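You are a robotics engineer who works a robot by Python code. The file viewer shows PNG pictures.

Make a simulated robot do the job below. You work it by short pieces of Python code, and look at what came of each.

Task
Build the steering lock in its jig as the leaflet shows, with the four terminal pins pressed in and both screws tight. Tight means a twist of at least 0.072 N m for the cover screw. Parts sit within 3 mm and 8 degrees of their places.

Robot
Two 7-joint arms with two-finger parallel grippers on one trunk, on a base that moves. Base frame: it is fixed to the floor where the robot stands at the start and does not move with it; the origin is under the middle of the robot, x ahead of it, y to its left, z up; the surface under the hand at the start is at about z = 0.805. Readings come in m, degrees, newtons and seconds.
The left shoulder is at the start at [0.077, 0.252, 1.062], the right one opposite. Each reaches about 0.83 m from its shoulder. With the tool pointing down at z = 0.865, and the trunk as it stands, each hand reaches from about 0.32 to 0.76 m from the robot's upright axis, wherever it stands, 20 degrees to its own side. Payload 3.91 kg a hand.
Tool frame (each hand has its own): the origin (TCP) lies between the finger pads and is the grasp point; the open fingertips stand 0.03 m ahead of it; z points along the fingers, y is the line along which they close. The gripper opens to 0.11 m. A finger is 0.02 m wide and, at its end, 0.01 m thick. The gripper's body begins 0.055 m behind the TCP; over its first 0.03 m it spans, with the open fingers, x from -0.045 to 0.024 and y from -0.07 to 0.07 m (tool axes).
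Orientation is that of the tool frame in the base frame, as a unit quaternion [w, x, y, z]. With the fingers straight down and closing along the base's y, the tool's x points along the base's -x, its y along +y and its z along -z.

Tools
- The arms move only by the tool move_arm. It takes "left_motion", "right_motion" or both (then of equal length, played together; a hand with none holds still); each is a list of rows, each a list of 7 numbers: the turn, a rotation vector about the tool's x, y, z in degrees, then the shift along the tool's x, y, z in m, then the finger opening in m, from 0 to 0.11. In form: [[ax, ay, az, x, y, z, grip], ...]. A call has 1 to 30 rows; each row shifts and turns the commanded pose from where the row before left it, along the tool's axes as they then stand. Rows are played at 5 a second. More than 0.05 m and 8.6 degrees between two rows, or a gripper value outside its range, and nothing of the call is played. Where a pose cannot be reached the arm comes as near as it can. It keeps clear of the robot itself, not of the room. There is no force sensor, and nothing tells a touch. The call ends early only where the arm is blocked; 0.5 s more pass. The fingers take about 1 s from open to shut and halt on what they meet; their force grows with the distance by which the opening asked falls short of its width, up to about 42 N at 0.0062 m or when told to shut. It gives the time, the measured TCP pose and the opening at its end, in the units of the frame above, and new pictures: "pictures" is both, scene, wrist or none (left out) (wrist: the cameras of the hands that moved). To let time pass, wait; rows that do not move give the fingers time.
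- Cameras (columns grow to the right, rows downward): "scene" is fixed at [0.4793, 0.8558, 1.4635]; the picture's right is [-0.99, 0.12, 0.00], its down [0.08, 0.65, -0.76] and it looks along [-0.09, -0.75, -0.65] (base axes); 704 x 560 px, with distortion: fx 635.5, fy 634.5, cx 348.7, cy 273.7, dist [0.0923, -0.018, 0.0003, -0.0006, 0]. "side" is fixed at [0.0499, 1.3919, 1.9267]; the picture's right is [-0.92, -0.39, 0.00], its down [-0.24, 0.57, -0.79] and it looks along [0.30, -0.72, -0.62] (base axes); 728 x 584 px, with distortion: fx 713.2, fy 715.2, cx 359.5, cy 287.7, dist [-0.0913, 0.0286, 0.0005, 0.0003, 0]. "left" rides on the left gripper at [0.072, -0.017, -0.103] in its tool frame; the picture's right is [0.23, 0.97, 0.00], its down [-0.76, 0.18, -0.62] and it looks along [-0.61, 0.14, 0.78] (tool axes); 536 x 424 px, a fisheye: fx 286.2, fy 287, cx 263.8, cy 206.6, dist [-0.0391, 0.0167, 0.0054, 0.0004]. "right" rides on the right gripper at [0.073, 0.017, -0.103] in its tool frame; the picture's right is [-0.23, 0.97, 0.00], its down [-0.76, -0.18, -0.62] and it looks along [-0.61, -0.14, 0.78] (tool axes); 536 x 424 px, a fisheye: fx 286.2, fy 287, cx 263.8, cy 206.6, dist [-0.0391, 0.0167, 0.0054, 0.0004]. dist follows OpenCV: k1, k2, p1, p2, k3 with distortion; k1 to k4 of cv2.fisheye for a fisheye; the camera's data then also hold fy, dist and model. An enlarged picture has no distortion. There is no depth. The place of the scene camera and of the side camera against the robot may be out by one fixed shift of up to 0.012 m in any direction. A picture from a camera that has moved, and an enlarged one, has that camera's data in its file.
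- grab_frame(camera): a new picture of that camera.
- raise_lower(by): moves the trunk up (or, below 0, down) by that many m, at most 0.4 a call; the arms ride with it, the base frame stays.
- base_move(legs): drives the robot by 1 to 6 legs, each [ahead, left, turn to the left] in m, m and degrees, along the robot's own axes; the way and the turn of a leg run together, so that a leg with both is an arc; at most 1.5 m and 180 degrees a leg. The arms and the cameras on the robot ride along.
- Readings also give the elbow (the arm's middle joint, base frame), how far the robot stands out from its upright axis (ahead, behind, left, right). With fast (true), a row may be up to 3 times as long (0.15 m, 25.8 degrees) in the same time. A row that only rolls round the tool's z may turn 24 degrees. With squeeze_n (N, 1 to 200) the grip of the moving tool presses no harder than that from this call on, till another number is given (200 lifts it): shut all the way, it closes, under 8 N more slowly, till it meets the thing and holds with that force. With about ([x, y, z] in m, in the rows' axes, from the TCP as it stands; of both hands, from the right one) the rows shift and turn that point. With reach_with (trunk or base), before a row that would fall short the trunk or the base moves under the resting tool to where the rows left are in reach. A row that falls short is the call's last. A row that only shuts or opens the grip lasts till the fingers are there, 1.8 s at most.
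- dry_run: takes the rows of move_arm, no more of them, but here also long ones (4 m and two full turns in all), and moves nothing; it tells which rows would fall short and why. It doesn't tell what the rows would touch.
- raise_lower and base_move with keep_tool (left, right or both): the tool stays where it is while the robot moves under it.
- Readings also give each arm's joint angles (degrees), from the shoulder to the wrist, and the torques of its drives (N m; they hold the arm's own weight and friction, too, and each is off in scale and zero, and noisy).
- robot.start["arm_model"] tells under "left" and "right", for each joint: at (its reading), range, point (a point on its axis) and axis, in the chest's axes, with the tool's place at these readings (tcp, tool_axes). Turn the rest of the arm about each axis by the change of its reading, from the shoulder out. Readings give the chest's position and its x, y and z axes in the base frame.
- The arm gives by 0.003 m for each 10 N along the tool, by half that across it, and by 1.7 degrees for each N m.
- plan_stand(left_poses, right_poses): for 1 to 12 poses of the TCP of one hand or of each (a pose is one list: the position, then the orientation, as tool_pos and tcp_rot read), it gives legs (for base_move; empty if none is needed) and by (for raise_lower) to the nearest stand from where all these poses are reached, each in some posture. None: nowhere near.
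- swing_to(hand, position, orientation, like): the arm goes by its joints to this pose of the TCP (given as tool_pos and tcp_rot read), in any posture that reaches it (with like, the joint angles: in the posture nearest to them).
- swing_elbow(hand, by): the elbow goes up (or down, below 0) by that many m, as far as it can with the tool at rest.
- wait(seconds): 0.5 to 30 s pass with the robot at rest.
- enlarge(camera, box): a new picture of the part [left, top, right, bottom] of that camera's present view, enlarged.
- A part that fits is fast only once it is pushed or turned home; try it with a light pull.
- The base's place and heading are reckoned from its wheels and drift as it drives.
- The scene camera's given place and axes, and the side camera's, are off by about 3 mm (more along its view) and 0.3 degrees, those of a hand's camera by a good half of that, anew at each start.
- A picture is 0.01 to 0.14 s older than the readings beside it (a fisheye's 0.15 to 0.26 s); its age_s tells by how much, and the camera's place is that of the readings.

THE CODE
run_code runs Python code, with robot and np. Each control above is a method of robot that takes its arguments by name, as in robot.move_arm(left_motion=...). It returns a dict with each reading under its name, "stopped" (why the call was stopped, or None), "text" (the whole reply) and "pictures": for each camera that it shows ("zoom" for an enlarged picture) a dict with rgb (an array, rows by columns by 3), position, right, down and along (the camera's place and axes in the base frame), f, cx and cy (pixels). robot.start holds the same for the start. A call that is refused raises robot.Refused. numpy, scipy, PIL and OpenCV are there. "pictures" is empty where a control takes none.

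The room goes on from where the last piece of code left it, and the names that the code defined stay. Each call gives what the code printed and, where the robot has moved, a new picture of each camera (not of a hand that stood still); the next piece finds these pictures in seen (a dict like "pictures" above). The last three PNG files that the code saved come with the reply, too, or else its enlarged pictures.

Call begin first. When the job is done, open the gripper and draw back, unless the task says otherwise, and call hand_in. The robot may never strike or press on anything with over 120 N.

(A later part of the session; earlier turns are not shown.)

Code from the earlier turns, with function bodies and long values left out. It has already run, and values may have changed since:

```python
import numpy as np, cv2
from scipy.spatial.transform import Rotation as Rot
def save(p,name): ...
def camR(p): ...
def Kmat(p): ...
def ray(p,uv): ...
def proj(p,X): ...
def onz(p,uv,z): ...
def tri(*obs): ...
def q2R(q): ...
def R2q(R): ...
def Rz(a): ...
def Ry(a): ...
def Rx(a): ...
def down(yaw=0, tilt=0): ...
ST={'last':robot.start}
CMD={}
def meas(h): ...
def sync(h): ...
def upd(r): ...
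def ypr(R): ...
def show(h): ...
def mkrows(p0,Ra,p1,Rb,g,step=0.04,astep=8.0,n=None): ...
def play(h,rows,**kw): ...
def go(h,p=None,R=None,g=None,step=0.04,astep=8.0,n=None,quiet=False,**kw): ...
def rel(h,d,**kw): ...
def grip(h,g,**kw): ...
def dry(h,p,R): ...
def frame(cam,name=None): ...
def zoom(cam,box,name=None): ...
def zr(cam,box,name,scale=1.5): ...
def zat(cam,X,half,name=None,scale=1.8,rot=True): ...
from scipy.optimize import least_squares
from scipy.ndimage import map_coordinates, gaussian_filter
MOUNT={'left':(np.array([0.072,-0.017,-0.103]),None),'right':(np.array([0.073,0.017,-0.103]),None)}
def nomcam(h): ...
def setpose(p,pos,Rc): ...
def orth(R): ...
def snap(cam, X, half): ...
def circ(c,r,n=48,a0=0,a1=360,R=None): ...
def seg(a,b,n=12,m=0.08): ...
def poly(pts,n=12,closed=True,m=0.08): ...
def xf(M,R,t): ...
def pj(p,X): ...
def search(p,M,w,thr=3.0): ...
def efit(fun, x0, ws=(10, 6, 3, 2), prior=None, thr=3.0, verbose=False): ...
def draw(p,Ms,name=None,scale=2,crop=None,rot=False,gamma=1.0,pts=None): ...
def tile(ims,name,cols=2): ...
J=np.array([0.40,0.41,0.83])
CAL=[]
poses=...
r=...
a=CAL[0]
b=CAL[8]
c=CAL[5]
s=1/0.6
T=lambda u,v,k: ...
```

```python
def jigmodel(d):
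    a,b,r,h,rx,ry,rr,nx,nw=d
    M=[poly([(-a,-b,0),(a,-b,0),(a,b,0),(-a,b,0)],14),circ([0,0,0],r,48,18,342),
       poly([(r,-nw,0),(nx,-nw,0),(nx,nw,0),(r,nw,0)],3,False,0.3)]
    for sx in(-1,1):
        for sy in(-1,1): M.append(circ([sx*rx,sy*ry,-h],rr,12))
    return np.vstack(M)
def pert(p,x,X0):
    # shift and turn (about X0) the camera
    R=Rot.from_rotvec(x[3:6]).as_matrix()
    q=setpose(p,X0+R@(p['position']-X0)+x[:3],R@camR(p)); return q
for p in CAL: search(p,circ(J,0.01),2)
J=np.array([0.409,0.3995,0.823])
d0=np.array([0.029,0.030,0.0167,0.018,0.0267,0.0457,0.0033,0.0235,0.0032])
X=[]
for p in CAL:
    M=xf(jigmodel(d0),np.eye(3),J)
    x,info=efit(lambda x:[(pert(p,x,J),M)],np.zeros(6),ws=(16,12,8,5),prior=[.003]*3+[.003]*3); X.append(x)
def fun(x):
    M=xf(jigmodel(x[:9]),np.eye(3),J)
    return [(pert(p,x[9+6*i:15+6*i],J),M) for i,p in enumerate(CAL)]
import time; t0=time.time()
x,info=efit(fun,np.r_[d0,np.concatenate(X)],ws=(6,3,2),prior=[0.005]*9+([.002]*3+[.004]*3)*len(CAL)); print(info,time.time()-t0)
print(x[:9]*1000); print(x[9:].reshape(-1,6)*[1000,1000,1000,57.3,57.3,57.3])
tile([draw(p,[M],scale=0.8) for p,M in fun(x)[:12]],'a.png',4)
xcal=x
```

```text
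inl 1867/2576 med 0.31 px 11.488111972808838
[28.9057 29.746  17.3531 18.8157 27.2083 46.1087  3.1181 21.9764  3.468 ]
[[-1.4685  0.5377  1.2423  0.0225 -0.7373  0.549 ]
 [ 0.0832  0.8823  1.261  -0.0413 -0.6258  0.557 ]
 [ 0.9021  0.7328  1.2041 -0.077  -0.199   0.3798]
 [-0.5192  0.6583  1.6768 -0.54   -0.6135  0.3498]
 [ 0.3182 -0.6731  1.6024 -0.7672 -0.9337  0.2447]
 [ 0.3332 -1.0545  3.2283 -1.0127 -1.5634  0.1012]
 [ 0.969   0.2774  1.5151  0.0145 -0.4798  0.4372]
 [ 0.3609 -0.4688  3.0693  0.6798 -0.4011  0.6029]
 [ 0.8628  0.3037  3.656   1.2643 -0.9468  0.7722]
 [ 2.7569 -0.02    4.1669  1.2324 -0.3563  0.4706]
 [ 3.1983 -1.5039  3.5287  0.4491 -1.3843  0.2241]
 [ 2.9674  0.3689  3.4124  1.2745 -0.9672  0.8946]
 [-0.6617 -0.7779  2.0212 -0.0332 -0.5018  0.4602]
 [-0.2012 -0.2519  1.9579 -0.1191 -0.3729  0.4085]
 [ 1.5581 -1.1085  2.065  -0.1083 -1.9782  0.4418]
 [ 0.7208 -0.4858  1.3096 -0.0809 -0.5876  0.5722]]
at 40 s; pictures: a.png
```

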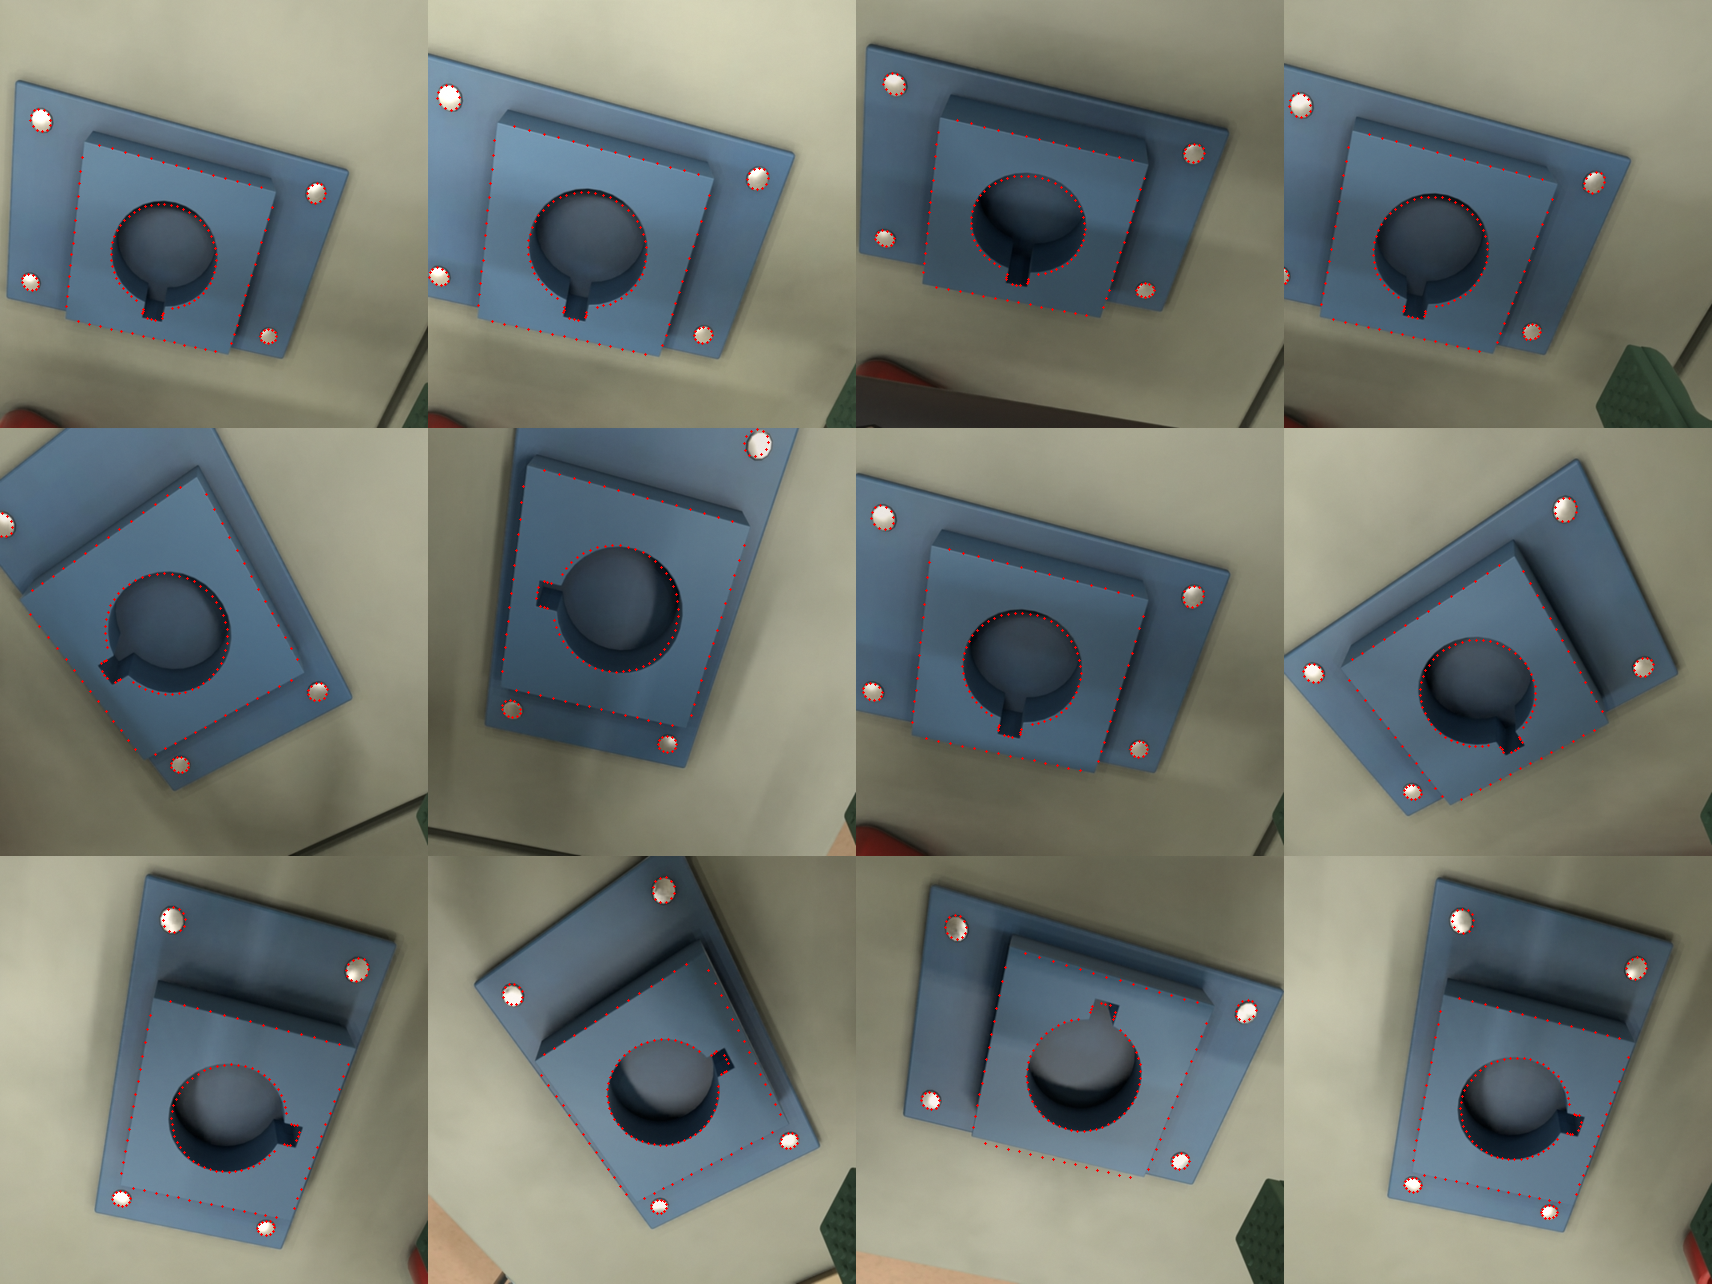

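```python
def jigmodel(d,hole=True):
    a,b,r,h,rx,ry,rr,nx,nw,bx,px=d
    M=[poly([(bx-a,-b,0),(bx+a,-b,0),(bx+a,b,0),(bx-a,b,0)],14)]
    if hole: M+=[circ([0,0,0],r,48,18,342),poly([(r,-nw,0),(nx,-nw,0),(nx,nw,0),(r,nw,0)],3,False,0.3)]
    for sx in(-1,1):
        for sy in(-1,1): M.append(circ([px+sx*rx,sy*ry,-h],rr,12))
    return np.vstack(M)
J=np.array([0.4075,0.3995,0.823])
d0=np.array([0.029,0.030,0.0172,0.018,0.0272,0.0461,0.0031,0.0235,0.0034,0.0015,0.0015])
X=[]
for p in CAL:
    M=xf(jigmodel(d0),np.eye(3),J)
    x,info=efit(lambda x:[(pert(p,x,J),M)],np.zeros(6),ws=(16,12,8,5),prior=[.003]*3+[.002]*3); X.append(x)
def fun(x):
    M=xf(jigmodel(x[:11]),np.eye(3),J)
    return [(pert(p,x[11+6*i:17+6*i],J),M) for i,p in enumerate(CAL)]
x,info=efit(fun,np.r_[d0,np.concatenate(X)],ws=(6,4,3,2),prior=[0.005]*11+([.002]*3+[.004]*3)*len(CAL)); print(info)
print(x[:11]*1000); print(x[11:].reshape(-1,6)*[1000,1000,1000,57.3,57.3,57.3])
tile([draw(p,[M],scale=0.8) for p,M in fun(x)[4:12]],'a.png',4)
xcal=x
```

```text
inl 2519/2576 med 0.14 px
[28.868  29.8544 17.4093 17.0559 26.9529 45.8851  3.0765 22.9251  3.4861  0.9861  0.0016]
[[-2.2416  0.518   2.1139  0.039   0.1859  0.5597]
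 [-0.7068  0.8552  2.0703  0.0156  0.1801  0.5789]
 [ 0.0865  0.7118  1.7938 -0.0228  0.1119  0.3996]
 [-1.2506  0.5297  2.3148 -0.1111  0.1049  0.5021]
 [-0.2238 -0.8215  1.9738 -0.1103  0.09    0.5368]
 [-0.0405 -1.0827  2.9957 -0.1529 -0.0511  0.4933]
 [ 0.1636  0.2557  2.2338  0.058   0.1439  0.4458]
 [-0.2077 -0.3691  3.2884 -0.0151  0.2222  0.3953]
 [ 0.3788 -0.0264  2.6935  0.045   0.1128  0.4455]
 [ 0.9564 -0.1353  3.6237  0.0104 -0.1894  0.4936]
 [ 1.9732 -1.4432  3.7744  0.1364 -0.1831  0.4229]
 [ 2.5028  0.0571  2.5104  0.0998  0.1463  0.5653]
 [-1.4659 -0.8137  2.7472  0.051   0.0967  0.482 ]
 [-0.9765 -0.27    2.5709 -0.055   0.0836  0.435 ]
 [ 1.0691 -1.1417  2.8692 -0.0037 -0.0124  0.4584]
 [-0.0908 -0.5163  2.0272 -0.0217  0.0202  0.5893]]
at 40 s; pictures: a.png
```

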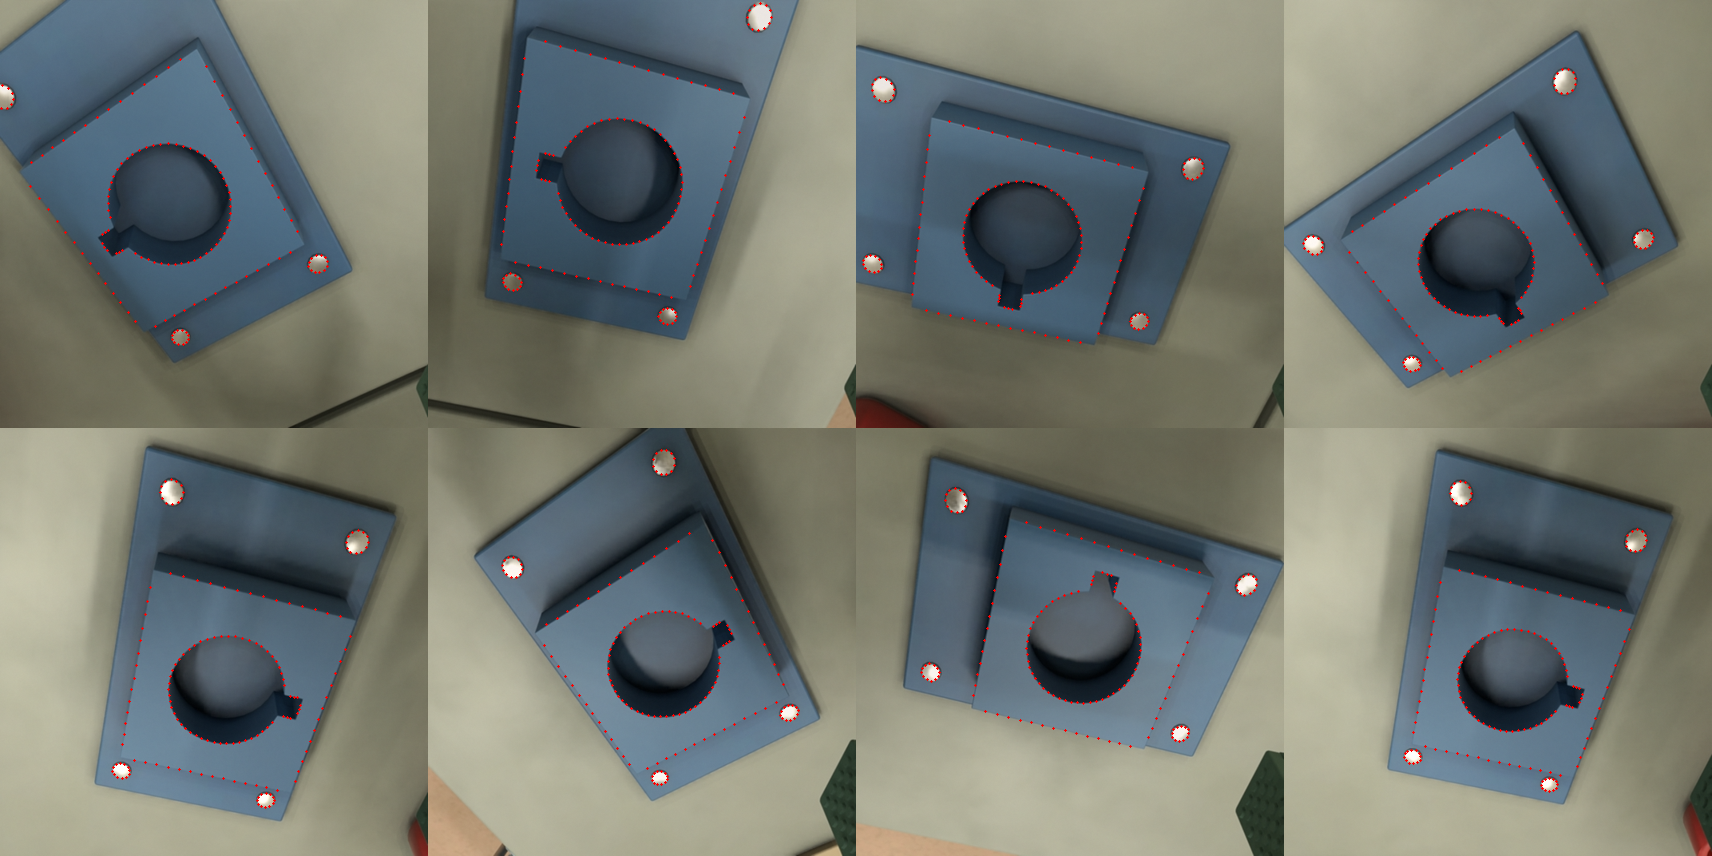

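```python
JD=np.array([0.029,0.030,0.0175,0.0171,0.027,0.046,0.0031,0.023,0.0035,0.001,0.0])
M=xf(jigmodel(JD),np.eye(3),J)
TRUE=[]
for i,p in enumerate(CAL):
    x,info=efit(lambda x:[(pert(p,x,J),M)],xcal[11+6*i:17+6*i],ws=(3,2)); q=pert(p,x,J)
    TRUE.append((q['position']-J,orth(camR(q))))   # camera in the jig's frame
TIP=np.array([0,0,0.03])
def heres(x,src,ep=False):
    Rj=Rot.from_rotvec(x[3:6]).as_matrix(); Jp=x[:3]; m=x[6:9]; Rm=nomcam('left')@Rot.from_rotvec(x[9:12]).as_matrix()
    out=[]
    for i,(p,(c,Rc)) in enumerate(zip(CAL,TRUE)):
        Rt=Rj@Rc@Rm.T; t=Jp+Rj@c-Rt@m
        if src=='raw':
            R=p['raw'][1]@nomcam('left').T; tp=p['raw'][0]-R@MOUNT['left'][0]
        else: tp,R=p[src]['left']
        if ep and i>=9: tp=tp+x[12:15]
        out.append(np.r_[(t+Rt@TIP-tp-R@TIP)*1000,np.degrees(Rot.from_matrix(Rt@R.T).as_rotvec())])
    return np.array(out)
HE={}
for src in('cmd','meas','raw'):
    x0=np.r_[J,0,0,0,MOUNT['left'][0],0,0,0,0,0,0]
    s=least_squares(lambda x:np.r_[(heres(x,src,src=='cmd')*[1,1,1,5,5,5]).ravel(),(x[6:9]-x0[6:9])*300,x[12:]*100],x0,x_scale='jac'); HE[src]=s.x
    print(src,'J',s.x[:3],np.degrees(s.x[3:6]),'mount',s.x[6:9]*1000,np.degrees(s.x[9:12]),s.x[12:]*1000)
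    R_=heres(s.x,src,src=='cmd'); print(R_.round(2)); print('rms',R_.std(0))
```

```text
cmd J [0.4077 0.3988 0.8203] [-0.0177 -0.0305 -0.3522] mount [  73.455   -16.1069 -104.884 ] [-0.0233  0.1324 -0.2019] [ 0.5212 -0.9325 -2.0829]
[[-0.98  1.74 -0.08  0.    0.08 -0.02]
 [ 0.01  0.92 -0.44  0.    0.11 -0.02]
 [ 0.16 -0.32  0.05 -0.04  0.12 -0.01]
 [ 0.09 -0.68  0.35 -0.08  0.06 -0.01]
 [ 0.71 -0.4  -0.07 -0.16 -0.07  0.12]
 [-0.18 -0.76 -0.15 -0.16 -0.15  0.2 ]
 [ 0.21  0.06  0.04  0.07 -0.12  0.04]
 [-0.14 -0.05  0.16 -0.12  0.01 -0.18]
 [ 0.11 -0.51  0.16 -0.09  0.17 -0.01]
 [ 0.01  0.19  0.34 -0.16 -0.   -0.11]
 [ 0.09  0.37  0.02  0.1   0.01  0.1 ]
 [-0.42 -0.46 -0.11  0.04  0.02  0.08]
 [-0.31 -0.69  0.01  0.28 -0.07 -0.03]
 [ 0.06  0.19 -0.11  0.07 -0.19 -0.09]
 [ 0.74  0.36  0.07  0.14  0.03 -0.11]
 [-0.17  0.04 -0.25  0.13  0.01  0.05]]
rms [0.3922 0.6353 0.1956 0.1219 0.0966 0.0936]
meas J [0.4069 0.3992 0.8217] [ 0.0009  0.0053 -0.4311] mount [  73.9969  -16.7231 -105.5085] [ 0.0284  0.1408 -0.1595] [0. 0. 0.]
[[ 0.42  0.75 -0.67  0.   -0.05  0.04]
 [-0.16 -0.3   0.37  0.12  0.09 -0.07]
 [-0.51 -0.15 -0.91 -0.04  0.09 -0.06]
 [-0.09 -0.77  0.95 -0.08 -0.19  0.05]
 [-0.61  0.58  1.15 -0.   -0.05 -0.22]
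 [ 0.47  0.24 -0.44 -0.08 -0.14 -0.18]
 [-0.86 -0.31  0.16  0.07 -0.14  0.1 ]
 [-0.73 -0.76  0.17  0.05 -0.07  0.05]
 [ 0.15 -0.57  0.17  0.04  0.06  0.1 ]
 [ 0.39 -0.2  -0.53 -0.12 -0.02  0.17]
 [ 0.17 -0.01 -0.55  0.02 -0.01  0.25]
 [ 0.12  0.72  0.22 -0.08  0.15  0.03]
 [ 0.38  1.59  0.05  0.05  0.02 -0.2 ]
 [ 0.04  0.15 -0.58  0.04  0.07 -0.04]
 [ 0.7   0.28 -0.85  0.03  0.07 -0.14]
 [ 0.12 -1.22  1.28  0.02  0.1   0.11]]
rms [0.4484 0.6771 0.6725 0.0627 0.0965 0.1316]
raw J [0.4071 0.4001 0.822 ] [ 0.0038  0.0143 -0.2972] mount [  72.9147  -16.666  -105.3557] [ 0.0607  0.1194 -0.1524] [0. 0. 0.]
[[-1.68  0.53 -0.44  0.08  0.07  0.07]
 [-0.2   0.9  -0.55  0.06  0.05  0.09]
 [ 0.46  0.7  -0.84  0.02 -0.01 -0.08]
 [-0.74  0.6  -0.3  -0.06 -0.05  0.02]
 [ 0.38  0.02 -0.61 -0.02  0.02  0.04]
 [ 0.03  0.48  0.45 -0.11 -0.1   0.02]
 [ 0.64  0.23 -0.39  0.1   0.   -0.04]
 [-0.31 -0.65  0.64 -0.11  0.12 -0.12]
 [-0.54 -0.2   0.12 -0.04  0.12 -0.06]
 [-0.66  0.37  0.81 -0.14 -0.12  0.  ]
 [ 0.62 -0.25  1.1   0.04 -0.04 -0.04]
 [ 1.58 -0.19 -0.07 -0.    0.14  0.06]
 [-1.03 -0.82  0.12  0.09 -0.02 -0.  ]
 [ 0.12 -0.12  0.37  0.07 -0.06 -0.02]
 [ 1.07 -1.09  0.22 -0.01 -0.02 -0.03]
 [ 0.26 -0.49 -0.63  0.02 -0.1   0.1 ]]
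rms [0.7967 0.5614 0.5539 0.0737 0.079  0.0598]
at 40 s; pictures: none, as the robot has not moved
```

```python
lib4=r'''
HEm={'left':np.array([0.0736,-0.0164,-0.1051]),'right':MOUNT['right'][0].copy()}
HEr={'left':nomcam('left')@Rot.from_rotvec(np.radians([0.02,0.13,-0.18])).as_matrix(),'right':nomcam('right')}
def cpose(p,src='cmd'):
    h=p['cam']; t,R=p[src][h]; return setpose(p,t+R@HEm[h],R@HEr[h])
def tpose(p):
    # the picture in its own tool's frame
    h=p['cam']; return setpose(p,HEm[h],HEr[h])
def toolof(q):
    h=q['cam']; R=orth(camR(q))@HEr[h].T; return q['position']-R@HEm[h],R
def pert(p,x,X0):
    R=Rot.from_rotvec(x[3:6]).as_matrix()
    return setpose(p,X0+R@(p['position']-X0)+x[:3],R@camR(p))
def prep(p):
    if '_g' not in p: p['_g']=gaussian_filter(np.sqrt(p['rgb'].astype(float)*255),(0.7,0.7,0))
    return p
def locate(p,M,X0,ws=(14,9,5,3,2),pr=(.002,.002)):
    prep(p); x,info=efit(lambda x:[(pert(p,x,X0),M)],np.zeros(6),ws=ws,prior=[pr[0]]*3+[pr[1]]*3)
    return pert(p,x,X0),x,info
def settle(s=0.5): upd(robot.wait(seconds=s))
'''
open('lib4.py','w').write(lib4); exec(lib4)
J=np.array([0.4082,0.3979,0.8182]); RJ=Rz(-0.40)   # in the present command frame
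J=np.array([0.4077-0.0005,0.3988+0.0009,0.8203+0.0021])
MJ=xf(jigmodel(JD),RJ,J)
def where(M=None):
    p=cpose(snap('left',J,75)); q,x,info=locate(p,MJ if M is None else M,J); t,R=toolof(q); c,Rc=CMD['left']
    e=(t+R@TIP-c-Rc@TIP)*1000
    print('tip err mm',e.round(2),'rot',np.degrees(Rot.from_matrix(R@Rc.T).as_rotvec()).round(2),info); return q,e
go('left',[0.407,0.40,0.89],down(0)); where(); settle(1); where(); settle(3); where()
for d in [(.5,0,0),(.5,0,0),(-.5,0,0),(-.5,0,0),(0,.5,0),(0,.5,0),(0,-.5,0),(0,-.5,0),(0,0,-1),(0,0,-5),(0,0,-5),(0,0,5),(0,0,5),(0,.2,0),(0,.2,0)]:
    rel('left',np.array(d)/1000,quiet=True); print(d,end=' '); q,e=where()
save(q,'a.png')
```

```text
left t 40.9 pos [0.4075 0.4006 0.8895] yaw/tilt/roll [-0.11 -0.11  0.11] grip 0.1099 meas-cmd mm [ 0.5  0.6 -0.5] rot [ 0.11  0.11 -0.11]
tip err mm [-0.36  0.94 -0.14] rot [ 0.24  0.08 -0.09] inl 161/161 med 0.11 px
tip err mm [-0.01  0.79 -0.69] rot [ 0.11  0.01 -0.03] inl 161/161 med 0.11 px
tip err mm [-0.05  0.81 -0.72] rot [ 0.11  0.   -0.02] inl 161/161 med 0.12 px
(0.5, 0, 0) tip err mm [-0.53  0.81 -0.77] rot [ 0.1   0.01 -0.03] inl 161/161 med 0.12 px
(0.5, 0, 0) tip err mm [-0.2   0.73  0.41] rot [ 0.12 -0.   -0.02] inl 161/161 med 0.12 px
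(-0.5, 0, 0) tip err mm [-0.04  0.76 -0.22] rot [ 0.11  0.01 -0.03] inl 161/161 med 0.12 px
(-0.5, 0, 0) tip err mm [ 0.34 -0.25 -0.08] rot [0.09 0.   0.  ] inl 161/161 med 0.12 px
(0, 0.5, 0) tip err mm [ 0.32 -0.74 -0.24] rot [ 0.1   0.01 -0.03] inl 161/161 med 0.11 px
(0, 0.5, 0) tip err mm [ 0.41 -0.25 -0.25] rot [ 0.11  0.02 -0.05] inl 161/161 med 0.13 px
(0, -0.5, 0) tip err mm [ 0.45  0.25 -0.2 ] rot [ 0.1  -0.   -0.02] inl 161/161 med 0.11 px
(0, -0.5, 0) tip err mm [ 0.44  0.73 -0.14] rot [ 0.11  0.   -0.02] inl 161/161 med 0.13 px
(0, 0, -1) tip err mm [ 0.29 -0.27  0.87] rot [ 0.1   0.   -0.01] inl 161/161 med 0.11 px
(0, 0, -5) tip err mm [ 0.29 -0.23  3.88] rot [ 0.12 -0.02 -0.02] inl 161/161 med 0.12 px
(0, 0, -5) tip err mm [ 0.2  -0.78  3.84] rot [ 0.11 -0.02 -0.01] inl 159/161 med 0.12 px
(0, 0, 5) tip err mm [ 0.   -0.55 -0.56] rot [ 0.15 -0.   -0.03] inl 161/161 med 0.12 px
(0, 0, 5) tip err mm [ 0.04 -0.71 -0.93] rot [ 0.09  0.   -0.04] inl 161/161 med 0.11 px
(0, 0.2, 0) tip err mm [-0.03 -0.89  0.83] rot [ 0.08  0.   -0.03] inl 160/161 med 0.12 px
(0, 0.2, 0) tip err mm [-0.08 -0.97  0.66] rot [ 0.1   0.   -0.02] inl 161/161 med 0.13 px
at 52 s; pictures: scene, left, side, a.png
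```

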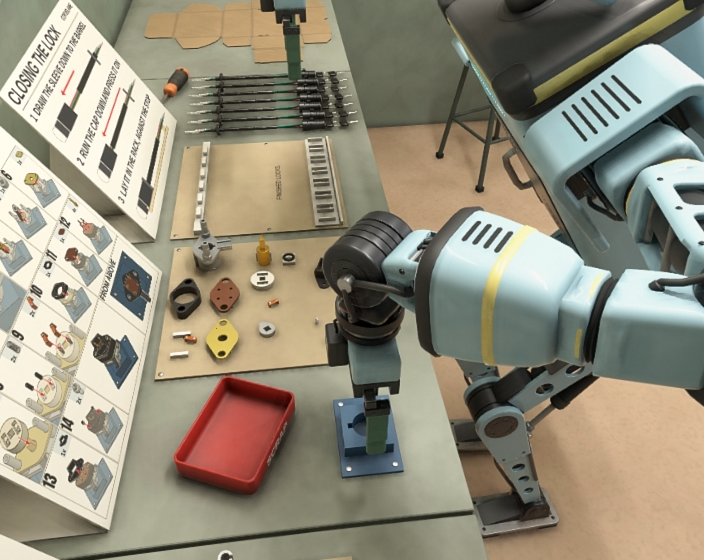

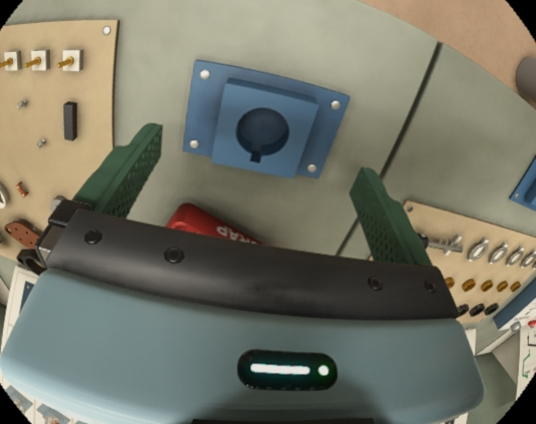

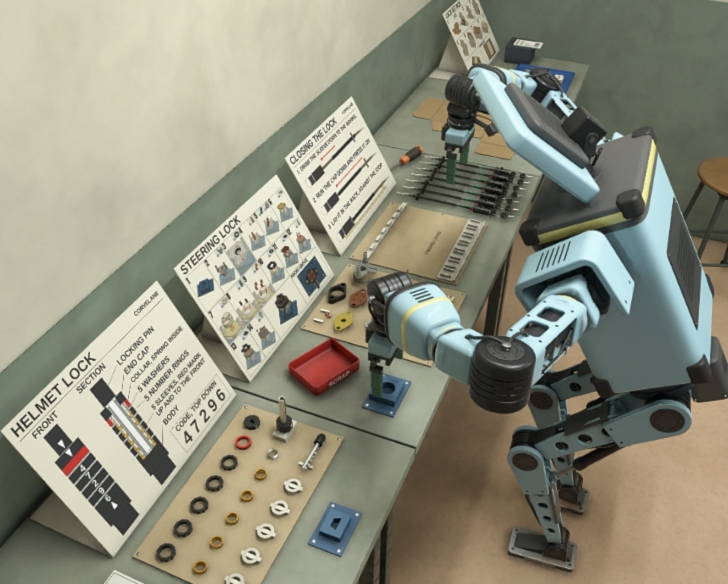

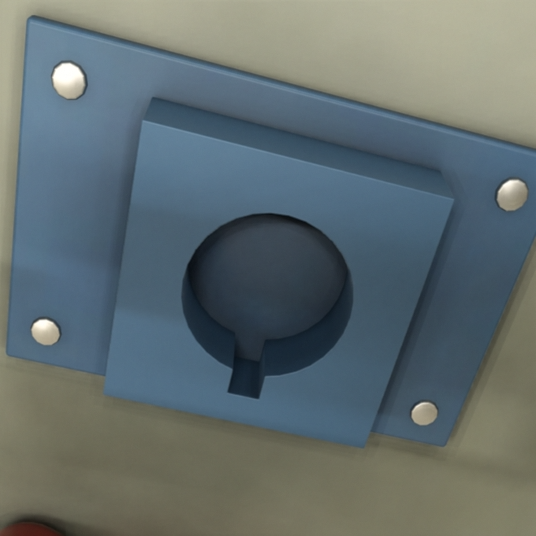

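```python
print(ST['last']['text'])
settle(1); where()
for d in [(0,.5,0),(0,.5,0),(0,-.5,0),(0,-.5,0),(0,-.5,0),(0,-.5,0),(.5,0,0),(.5,0,0),(.5,0,0),(-.5,0,0),(-.5,0,0),(-.5,0,0),(0,0,-1),(0,0,-1),(0,0,-1),(0,0,-5),(0,0,-5),(0,0,5),(0,0,8),(0,5,0),(0,-5,0),(5,0,0),(-5,0,0)]:
    rel('left',np.array(d)/1000,quiet=True); t=ST['last']['t']; settle(1); print(d,t,((meas('left')[0]-CMD['left'][0])*1000).round(1),end=' '); q,e=where()
print(ST['last']['text'])
save(q,'a.png')
```

```text
t: 51.5
left_tool_pos: [0.4063, 0.3996, 0.8881]
left_tcp_rot: [-0.001, 0.001, 1.0, 0.001]
left_grip_width: 0.1099
left_joint angles: [-8.1, 103.0, 37.3, 122.2, 96.5, -81.8, 39.9]
left_joint torques: [10.34, 9.48, 7.46, -1.69, 0.06, -0.07, -0.17]
left_elbow: [0.155, 0.5763, 1.1214]
right_tool_pos: [0.4503, -0.1992, 1.0499]
right_tcp_rot: [0.0, 0.001, 1.0, 0.0]
right_grip_width: 0.11
right_joint angles: [144.2, 45.0, -86.2, 110.2, -68.3, 102.3, -111.8]
right_joint torques: [15.26, -1.42, 7.22, -2.42, -0.1, -0.02, 0.13]
right_elbow: [0.3131, -0.4665, 1.1656]
left joints allow a turn about the tool's z of: [210.0, -130.0]
trunk travel left (down, up): [-0.325, 0.189]
robot x, y, heading: [0.0029, -0.0026, -0.0]
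stands out: [0.499, 0.311, 0.647, 0.532]
chest position: [0.06, 0.0002, 1.0753]
chest axes: [[0.847, 0.0, -0.5316], [0.0, 1.0, 0.0], [0.5316, 0.0, 0.847]]
tip err mm [ 0.04 -0.    0.7 ] rot [ 0.1  -0.   -0.02] inl 161/161 med 0.12 px
(0, 0.5, 0) 52.8 [-0.7 -1.3 -0.8] tip err mm [ 0.05 -0.52  0.7 ] rot [ 0.1   0.01 -0.02] inl 161/161 med 0.11 px
(0, 0.5, 0) 54.2 [ 0.  -1.1 -2. ] tip err mm [ 0.15 -0.03 -0.3 ] rot [ 0.1   0.02 -0.02] inl 160/161 med 0.12 px
(0, -0.5, 0) 55.5 [ 0.  -0.6 -1.9] tip err mm [ 0.17  0.45 -0.28] rot [ 0.11  0.02 -0.02] inl 161/161 med 0.11 px
(0, -0.5, 0) 56.9 [ 0.5 -1.6 -1.5] tip err mm [ 0.04 -0.04 -0.28] rot [ 0.11  0.02 -0.02] inl 161/161 med 0.11 px
(0, -0.5, 0) 58.4 [ 0.3 -0.3 -2. ] tip err mm [-0.09 -0.54 -0.28] rot [ 0.1   0.02 -0.03] inl 161/161 med 0.12 px
(0, -0.5, 0) 59.7 [ 0.3  0.2 -2. ] tip err mm [-0.09 -0.05 -0.28] rot [ 0.12  0.01 -0.02] inl 160/161 med 0.11 px
(0.5, 0, 0) 61.3 [-0.3 -0.2 -1.7] tip err mm [ 0.37 -0.19 -0.29] rot [ 0.11  0.02 -0.02] inl 161/161 med 0.12 px
(0.5, 0, 0) 62.6 [-0.8 -0.2 -1.7] tip err mm [-0.11 -0.18 -0.32] rot [ 0.09  0.01 -0.02] inl 161/161 med 0.12 px
(0.5, 0, 0) 64.1 [ 0.1 -1.1 -1.4] tip err mm [ 0.33 -0.27 -0.12] rot [ 0.11  0.   -0.02] inl 161/161 med 0.12 px
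(-0.5, 0, 0) 65.6 [-0.3 -2.1 -0.6] tip err mm [-0.12 -0.2  -0.31] rot [ 0.1   0.01 -0.02] inl 161/161 med 0.10 px
(-0.5, 0, 0) 66.9 [ 0.2 -2.1 -0.6] tip err mm [ 0.36 -0.2  -0.27] rot [ 0.11  0.01 -0.02] inl 161/161 med 0.11 px
(-0.5, 0, 0) 68.2 [ 0.7 -2.1 -0.6] tip err mm [ 0.86 -0.2  -0.26] rot [ 0.11  0.01 -0.02] inl 161/161 med 0.11 px
(0, 0, -1) 69.7 [-0.1  0.1  0. ] tip err mm [ 0.85 -0.19 -0.24] rot [ 0.1   0.01 -0.03] inl 161/161 med 0.12 px
(0, 0, -1) 71.1 [-0.3 -1.3 -1.6] tip err mm [ 0.84 -0.2  -0.16] rot [ 0.12  0.01 -0.02] inl 160/161 med 0.11 px
(0, 0, -1) 72.5 [ 2.  -0.3 -1.8] tip err mm [ 0.83 -0.18 -0.16] rot [ 0.1   0.01 -0.02] inl 161/161 med 0.12 px
(0, 0, -5) 74.2 [ 0.8  0.5 -0.8] tip err mm [ 0.15 -0.04 -0.21] rot [ 0.09 -0.01 -0.03] inl 160/161 med 0.13 px
(0, 0, -5) 75.7 [ 1.2 -1.4 -1. ] tip err mm [ 0.19 -0.12 -0.45] rot [ 0.1   0.03 -0.02] inl 157/161 med 0.13 px
(0, 0, 5) 77.2 [-1.1 -0.9 -0.7] tip err mm [ 0.14 -0.12 -0.44] rot [ 0.1   0.01 -0.02] inl 159/161 med 0.12 px
(0, 0, 8) 78.8 [ 1.3 -0.1 -1.8] tip err mm [-0.16 -0.1  -0.23] rot [ 0.1   0.02 -0.02] inl 161/161 med 0.12 px
(0, 5, 0) 80.5 [ 0.2 -0.7 -1.7] tip err mm [-0.57 -0.26 -0.09] rot [ 0.14  0.02 -0.02] inl 161/161 med 0.10 px
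(0, -5, 0) 82.0 [-2.6 -1.  -0.2] tip err mm [-1.19 -0.2  -0.2 ] rot [ 0.1   0.03 -0.02] inl 161/161 med 0.11 px
(5, 0, 0) 83.5 [-0.3  0.4 -0.7] tip err mm [-0.08 -0.   -0.26] rot [ 0.12  0.02 -0.03] inl 161/161 med 0.09 px
(-5, 0, 0) 84.9 [ 0.6  0.7 -2.4] tip err mm [ 0.89  0.52 -0.2 ] rot [ 0.11  0.01 -0.02] inl 161/161 med 0.12 px
t: 85.9
left_tool_pos: [0.4076, 0.4001, 0.8866]
left_tcp_rot: [-0.001, 0.001, 1.0, 0.001]
left_grip_width: 0.1099
left_joint angles: [-7.7, 103.4, 36.5, 122.1, 96.6, -81.2, 39.9]
left_joint torques: [10.07, 10.4, 7.84, -1.65, 0.12, -0.04, -0.16]
left_elbow: [0.1547, 0.5724, 1.1201]
right_tool_pos: [0.4512, -0.1995, 1.0489]
right_tcp_rot: [0.0, 0.001, 1.0, 0.0]
right_grip_width: 0.11
right_joint angles: [144.2, 45.0, -86.2, 110.2, -68.3, 102.3, -111.8]
right_joint torques: [15.38, -1.77, 6.98, -2.58, -0.09, -0.04, 0.12]
right_elbow: [0.3131, -0.4665, 1.1656]
trunk travel left (down, up): [-0.325, 0.189]
robot x, y, heading: [0.0029, -0.0026, -0.0]
stands out: [0.499, 0.311, 0.646, 0.532]
chest position: [0.06, 0.0002, 1.0753]
chest axes: [[0.847, 0.0, -0.5316], [0.0, 1.0, 0.0], [0.5316, 0.0, 0.847]]
at 86 s; pictures: scene, side, a.png
```

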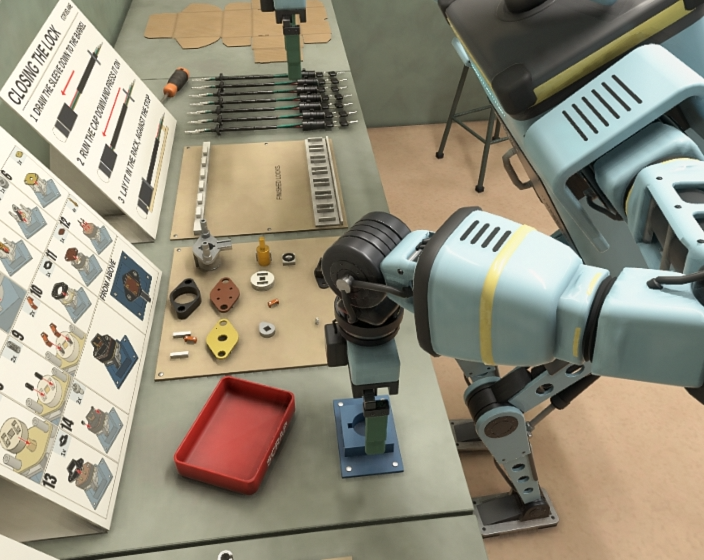

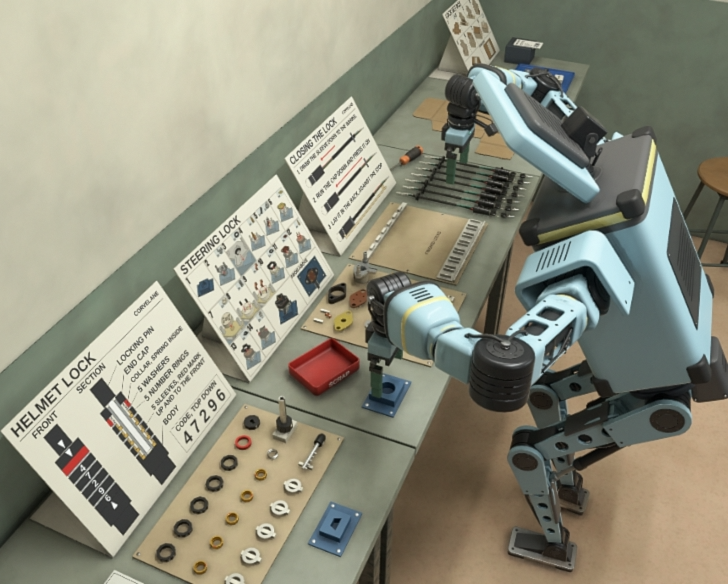

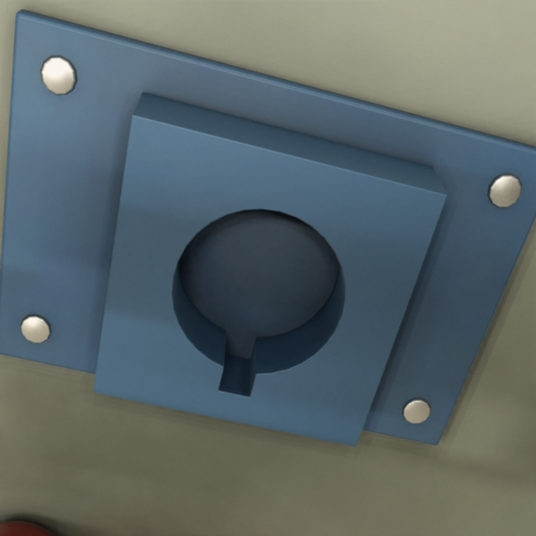

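```python
base=CMD['left'][0].copy()
def tp():
    settle(0.7); p=cpose(snap('left',J,75)); q,x,info=locate(p,MJ,J,ws=(9,5,3,2)); t,R=toolof(q)
    print('cmd',((CMD['left'][0]-base)*1000).round(2),'true tip',((t+R@TIP-base+TIP)*1000).round(2),ypr(R).round(2)); return q
tp()
for i in range(8): rel('left',[0.00025,0,0],quiet=True); tp()
for i in range(8): rel('left',[-0.00025,0,0],quiet=True); tp()
print('zero rows')
for i in range(3): rel('left',[0,0,0],quiet=True); tp()
print('via 5 mm up')
for i in range(6):
    rel('left',[0,0,0.005],quiet=True); rel('left',[0,0.00025,-0.005],quiet=True); tp()
print('tilt')
for i in range(6):
    go('left',R=down(0,0.2*(i+1)),quiet=True); q=tp()
go('left',R=down(0,0),quiet=True); q=tp()
save(q,'a.png')
```

```text
cmd [0. 0. 0.] true tip [ 0.9   0.51 -0.19] [-0.02 -0.02  0.12]
cmd [0.25 0.   0.  ] true tip [ 0.89  0.51 -0.2 ] [-0.02 -0.01  0.11]
cmd [0.5 0.  0. ] true tip [ 0.89  0.51 -0.21] [-0.02 -0.01  0.12]
cmd [0.75 0.   0.  ] true tip [ 0.91  0.5  -0.26] [-0.02 -0.01  0.11]
cmd [1. 0. 0.] true tip [ 0.91  0.5  -0.27] [-0.02 -0.01  0.12]
cmd [1.25 0.   0.  ] true tip [ 0.91  0.5  -0.27] [-0.02 -0.02  0.12]
cmd [1.5 0.  0. ] true tip [ 1.83  0.42 -0.06] [-0.03  0.    0.11]
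cmd [1.75 0.   0.  ] true tip [ 1.84  0.42 -0.04] [-0.02 -0.01  0.11]
cmd [2. 0. 0.] true tip [ 1.84  0.42 -0.04] [-0.02 -0.01  0.1 ]
cmd [1.75 0.   0.  ] true tip [ 1.74 -0.56 -0.01] [-0.01  0.01  0.11]
cmd [1.5 0.  0. ] true tip [ 1.78 -0.1  -0.01] [-0.02 -0.    0.1 ]
cmd [1.25 0.   0.  ] true tip [ 1.81 -0.14 -0.27] [-0.03 -0.01  0.1 ]
cmd [1. 0. 0.] true tip [ 1.82 -0.15 -0.25] [-0.03 -0.02  0.1 ]
cmd [0.75 0.   0.  ] true tip [ 0.81 -0.01 -0.28] [-0.02 -0.01  0.09]
cmd [0.5 0.  0. ] true tip [ 0.8  -0.02 -0.22] [-0.02 -0.02  0.11]
cmd [0.25 0.   0.  ] true tip [ 0.8  -0.02 -0.22] [-0.02 -0.02  0.11]
cmd [0. 0. 0.] true tip [ 0.79 -0.01  0.78] [-0.02 -0.01  0.1 ]
zero rows
cmd [0. 0. 0.] true tip [ 0.77 -0.02  0.77] [-0.02 -0.02  0.1 ]
cmd [0. 0. 0.] true tip [ 0.78 -0.02  0.77] [-0.02 -0.01  0.1 ]
cmd [0. 0. 0.] true tip [ 0.77 -0.02  0.77] [-0.02 -0.01  0.1 ]
via 5 mm up
cmd [0.   0.25 0.  ] true tip [0.47 0.05 0.33] [-0.03 -0.04  0.11]
cmd [0.  0.5 0. ] true tip [0.65 1.12 0.5 ] [-0.02 -0.02  0.11]
cmd [0.   0.75 0.  ] true tip [ 0.17  0.52 -0.24] [-0.02 -0.02  0.11]
cmd [0. 1. 0.] true tip [0.53 1.   0.32] [-0.03 -0.03  0.1 ]
cmd [0.   1.25 0.  ] true tip [-0.2   1.13 -0.13] [-0.03 -0.03  0.12]
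cmd [0.  1.5 0. ] true tip [-0.3   0.97 -0.74] [-0.02 -0.02  0.1 ]
tilt
cmd [0.  1.5 0. ] true tip [ 0.69  0.85 -0.75] [-0.03  0.    0.1 ]
cmd [0.  1.5 0. ] true tip [ 0.72  0.84 -0.81] [-0.03  0.48  0.04]
cmd [0.  1.5 0. ] true tip [ 0.72  0.82 -0.8 ] [-0.03  0.5   0.05]
cmd [0.  1.5 0. ] true tip [ 0.7   0.82 -0.8 ] [-0.01  0.96 -0.02]
cmd [0.  1.5 0. ] true tip [ 0.69  0.83 -0.58] [-0.02  0.99  0.02]
cmd [0.  1.5 0. ] true tip [0.7  0.84 0.41] [-0.01  1.    0.02]
cmd [0.  1.5 0. ] true tip [0.72 0.77 0.24] [-0.03 -0.02  0.1 ]
at 125 s; pictures: scene, side, a.png
```

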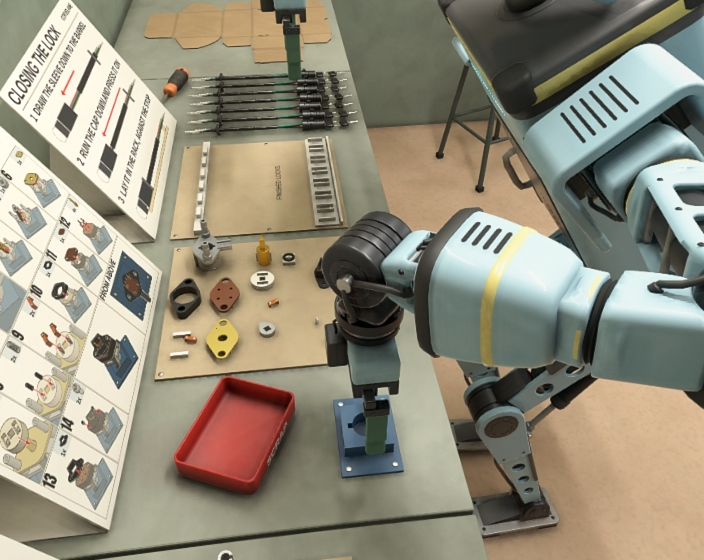

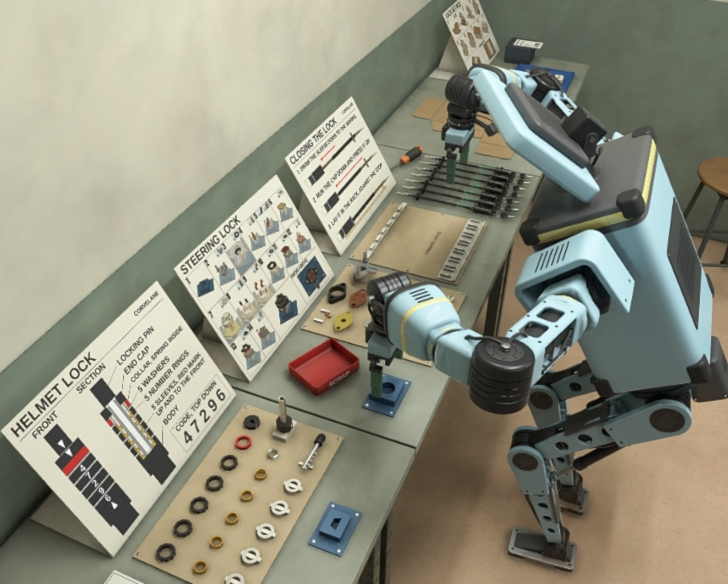

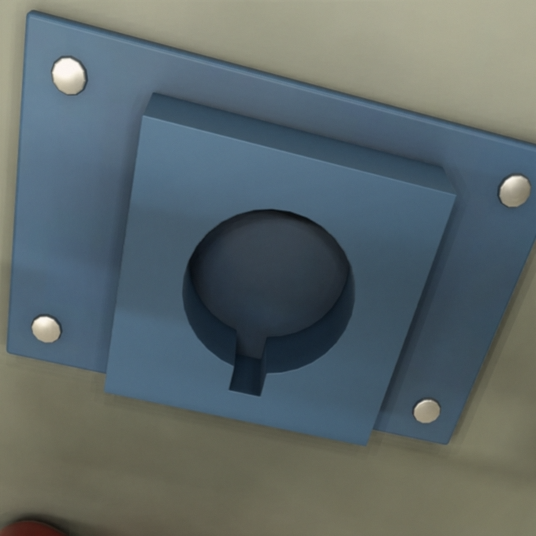

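```python
import datetime; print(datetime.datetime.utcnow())
def tp(w=0.7):
    if w: settle(w)
    p=cpose(snap('left',J,75)); q,x,info=locate(p,MJ,J,ws=(14,9,5,3,2)); t,R=toolof(q)
    e=(t+R@TIP-CMD['left'][0]-CMD['left'][1]@TIP)*1000
    print('cmd',((CMD['left'][0]-base)*1000).round(2),'err',e.round(2),ypr(R).round(2),ST['last']['chest position'],ST['last']['left_joint angles'][:3]); return q
tp()
for i in range(10): rel('left',[0,0,-0.001],quiet=True); tp()
print('up 10'); rel('left',[0,0,0.01],quiet=True); tp(); tp(); tp(2)
print('10 rows down'); rel('left',[0,0,-0.01],n=10,quiet=True); tp(); tp(2)
for k in range(3):
    print('up 10'); rel('left',[0,0,0.01],quiet=True); tp(2)
    print('1 row down'); rel('left',[0,0,-0.01],quiet=True); tp(2)
rel('left',[0,0,0.01],quiet=True); q=tp(2)
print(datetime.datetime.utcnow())
save(q,'a.png')
```

```text
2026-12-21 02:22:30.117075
cmd [0.  1.5 0. ] err [ 0.71 -0.69  0.25] [-0.02  0.    0.1 ] [0.0584, 0.0008, 1.0761] [-9.8, 102.8, 38.9]
cmd [ 0.   1.5 -1. ] err [ 0.7  -0.69  0.22] [-0.02  0.    0.09] [0.0584, 0.0008, 1.0761] [-9.9, 102.8, 38.8]
cmd [ 0.   1.5 -2. ] err [ 0.7  -0.69  0.27] [-0.03  0.    0.1 ] [0.0584, 0.0008, 1.0761] [-10.0, 102.8, 38.7]
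cmd [ 0.   1.5 -3. ] err [-0.27 -0.61  0.23] [-0.01 -0.    0.12] [0.0584, 0.0008, 1.0761] [-9.9, 102.6, 38.6]
cmd [ 0.   1.5 -4. ] err [ 0.72 -0.7   0.23] [-0.04 -0.01  0.11] [0.0584, 0.0008, 1.0761] [-10.2, 102.8, 38.6]
cmd [ 0.   1.5 -5. ] err [ 0.7  -0.68  0.27] [-0.02 -0.01  0.12] [0.0584, 0.0008, 1.0761] [-10.3, 102.8, 38.5]
cmd [ 0.   1.5 -6. ] err [ 0.12 -0.61 -0.29] [-0.02 -0.    0.13] [0.0584, 0.0008, 1.0761] [-10.4, 102.7, 38.4]
cmd [ 0.   1.5 -7. ] err [ 0.13 -0.62 -0.3 ] [-0.02 -0.01  0.12] [0.0584, 0.0008, 1.0761] [-10.5, 102.7, 38.3]
cmd [ 0.   1.5 -8. ] err [ 0.16 -0.63  0.6 ] [-0.02 -0.01  0.11] [0.0584, 0.0008, 1.0761] [-10.5, 102.7, 38.3]
cmd [ 0.   1.5 -9. ] err [ 0.17 -0.68  0.14] [-0.03 -0.    0.12] [0.0584, 0.0008, 1.0761] [-10.6, 102.8, 38.2]
cmd [  0.    1.5 -10. ] err [ 0.18 -0.69  0.14] [-0.02 -0.01  0.12] [0.0584, 0.0008, 1.0761] [-10.8, 102.8, 38.1]
up 10
cmd [0.  1.5 0. ] err [ 0.12 -0.48  0.42] [-0.01  0.    0.11] [0.0584, 0.0008, 1.0761] [-9.4, 102.7, 38.6]
cmd [0.  1.5 0. ] err [ 0.15 -0.48  0.4 ] [-0.02 -0.02  0.11] [0.0584, 0.0008, 1.0761] [-9.4, 102.7, 38.6]
cmd [0.  1.5 0. ] err [ 0.14 -0.48  0.4 ] [-0.02 -0.02  0.11] [0.0584, 0.0008, 1.0761] [-9.4, 102.7, 38.6]
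10 rows down
cmd [  0.    1.5 -10. ] err [ 0.42 -0.38  0.31] [-0.02 -0.01  0.13] [0.0584, 0.0008, 1.0761] [-10.5, 102.9, 37.8]
cmd [  0.    1.5 -10. ] err [ 0.42 -0.36  0.31] [-0.02 -0.    0.11] [0.0584, 0.0008, 1.0761] [-10.5, 102.9, 37.8]
up 10
cmd [0.  1.5 0. ] err [ 0.22 -1.17 -0.16] [-0.02 -0.01  0.11] [0.0584, 0.0008, 1.0761] [-9.3, 102.9, 38.3]
1 row down
cmd [  0.    1.5 -10. ] err [ 0.28 -1.11 -0.34] [-0.02 -0.01  0.11] [0.0584, 0.0008, 1.0761] [-10.4, 103.0, 37.5]
up 10
cmd [0.  1.5 0. ] err [ 0.23 -0.92 -0.13] [-0.03  0.    0.1 ] [0.0584, 0.0008, 1.0761] [-9.1, 102.9, 38.0]
1 row down
cmd [  0.    1.5 -10. ] err [ 0.25 -0.87 -0.33] [-0.02 -0.01  0.11] [0.0584, 0.0008, 1.0761] [-10.2, 103.0, 37.3]
up 10
cmd [0.  1.5 0. ] err [ 0.21 -0.72 -1.14] [-0.02 -0.    0.12] [0.0584, 0.0008, 1.0761] [-8.9, 102.9, 37.7]
1 row down
cmd [  0.    1.5 -10. ] err [ 0.19 -0.63 -0.4 ] [-0.02 -0.01  0.09] [0.0584, 0.0008, 1.0761] [-9.9, 103.1, 37.0]
cmd [0.  1.5 0. ] err [ 0.16  0.09 -1.49] [-0.02 -0.01  0.1 ] [0.0584, 0.0008, 1.0761] [-8.7, 102.9, 37.4]
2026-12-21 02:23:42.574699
at 164 s; pictures: scene, side, a.png
```

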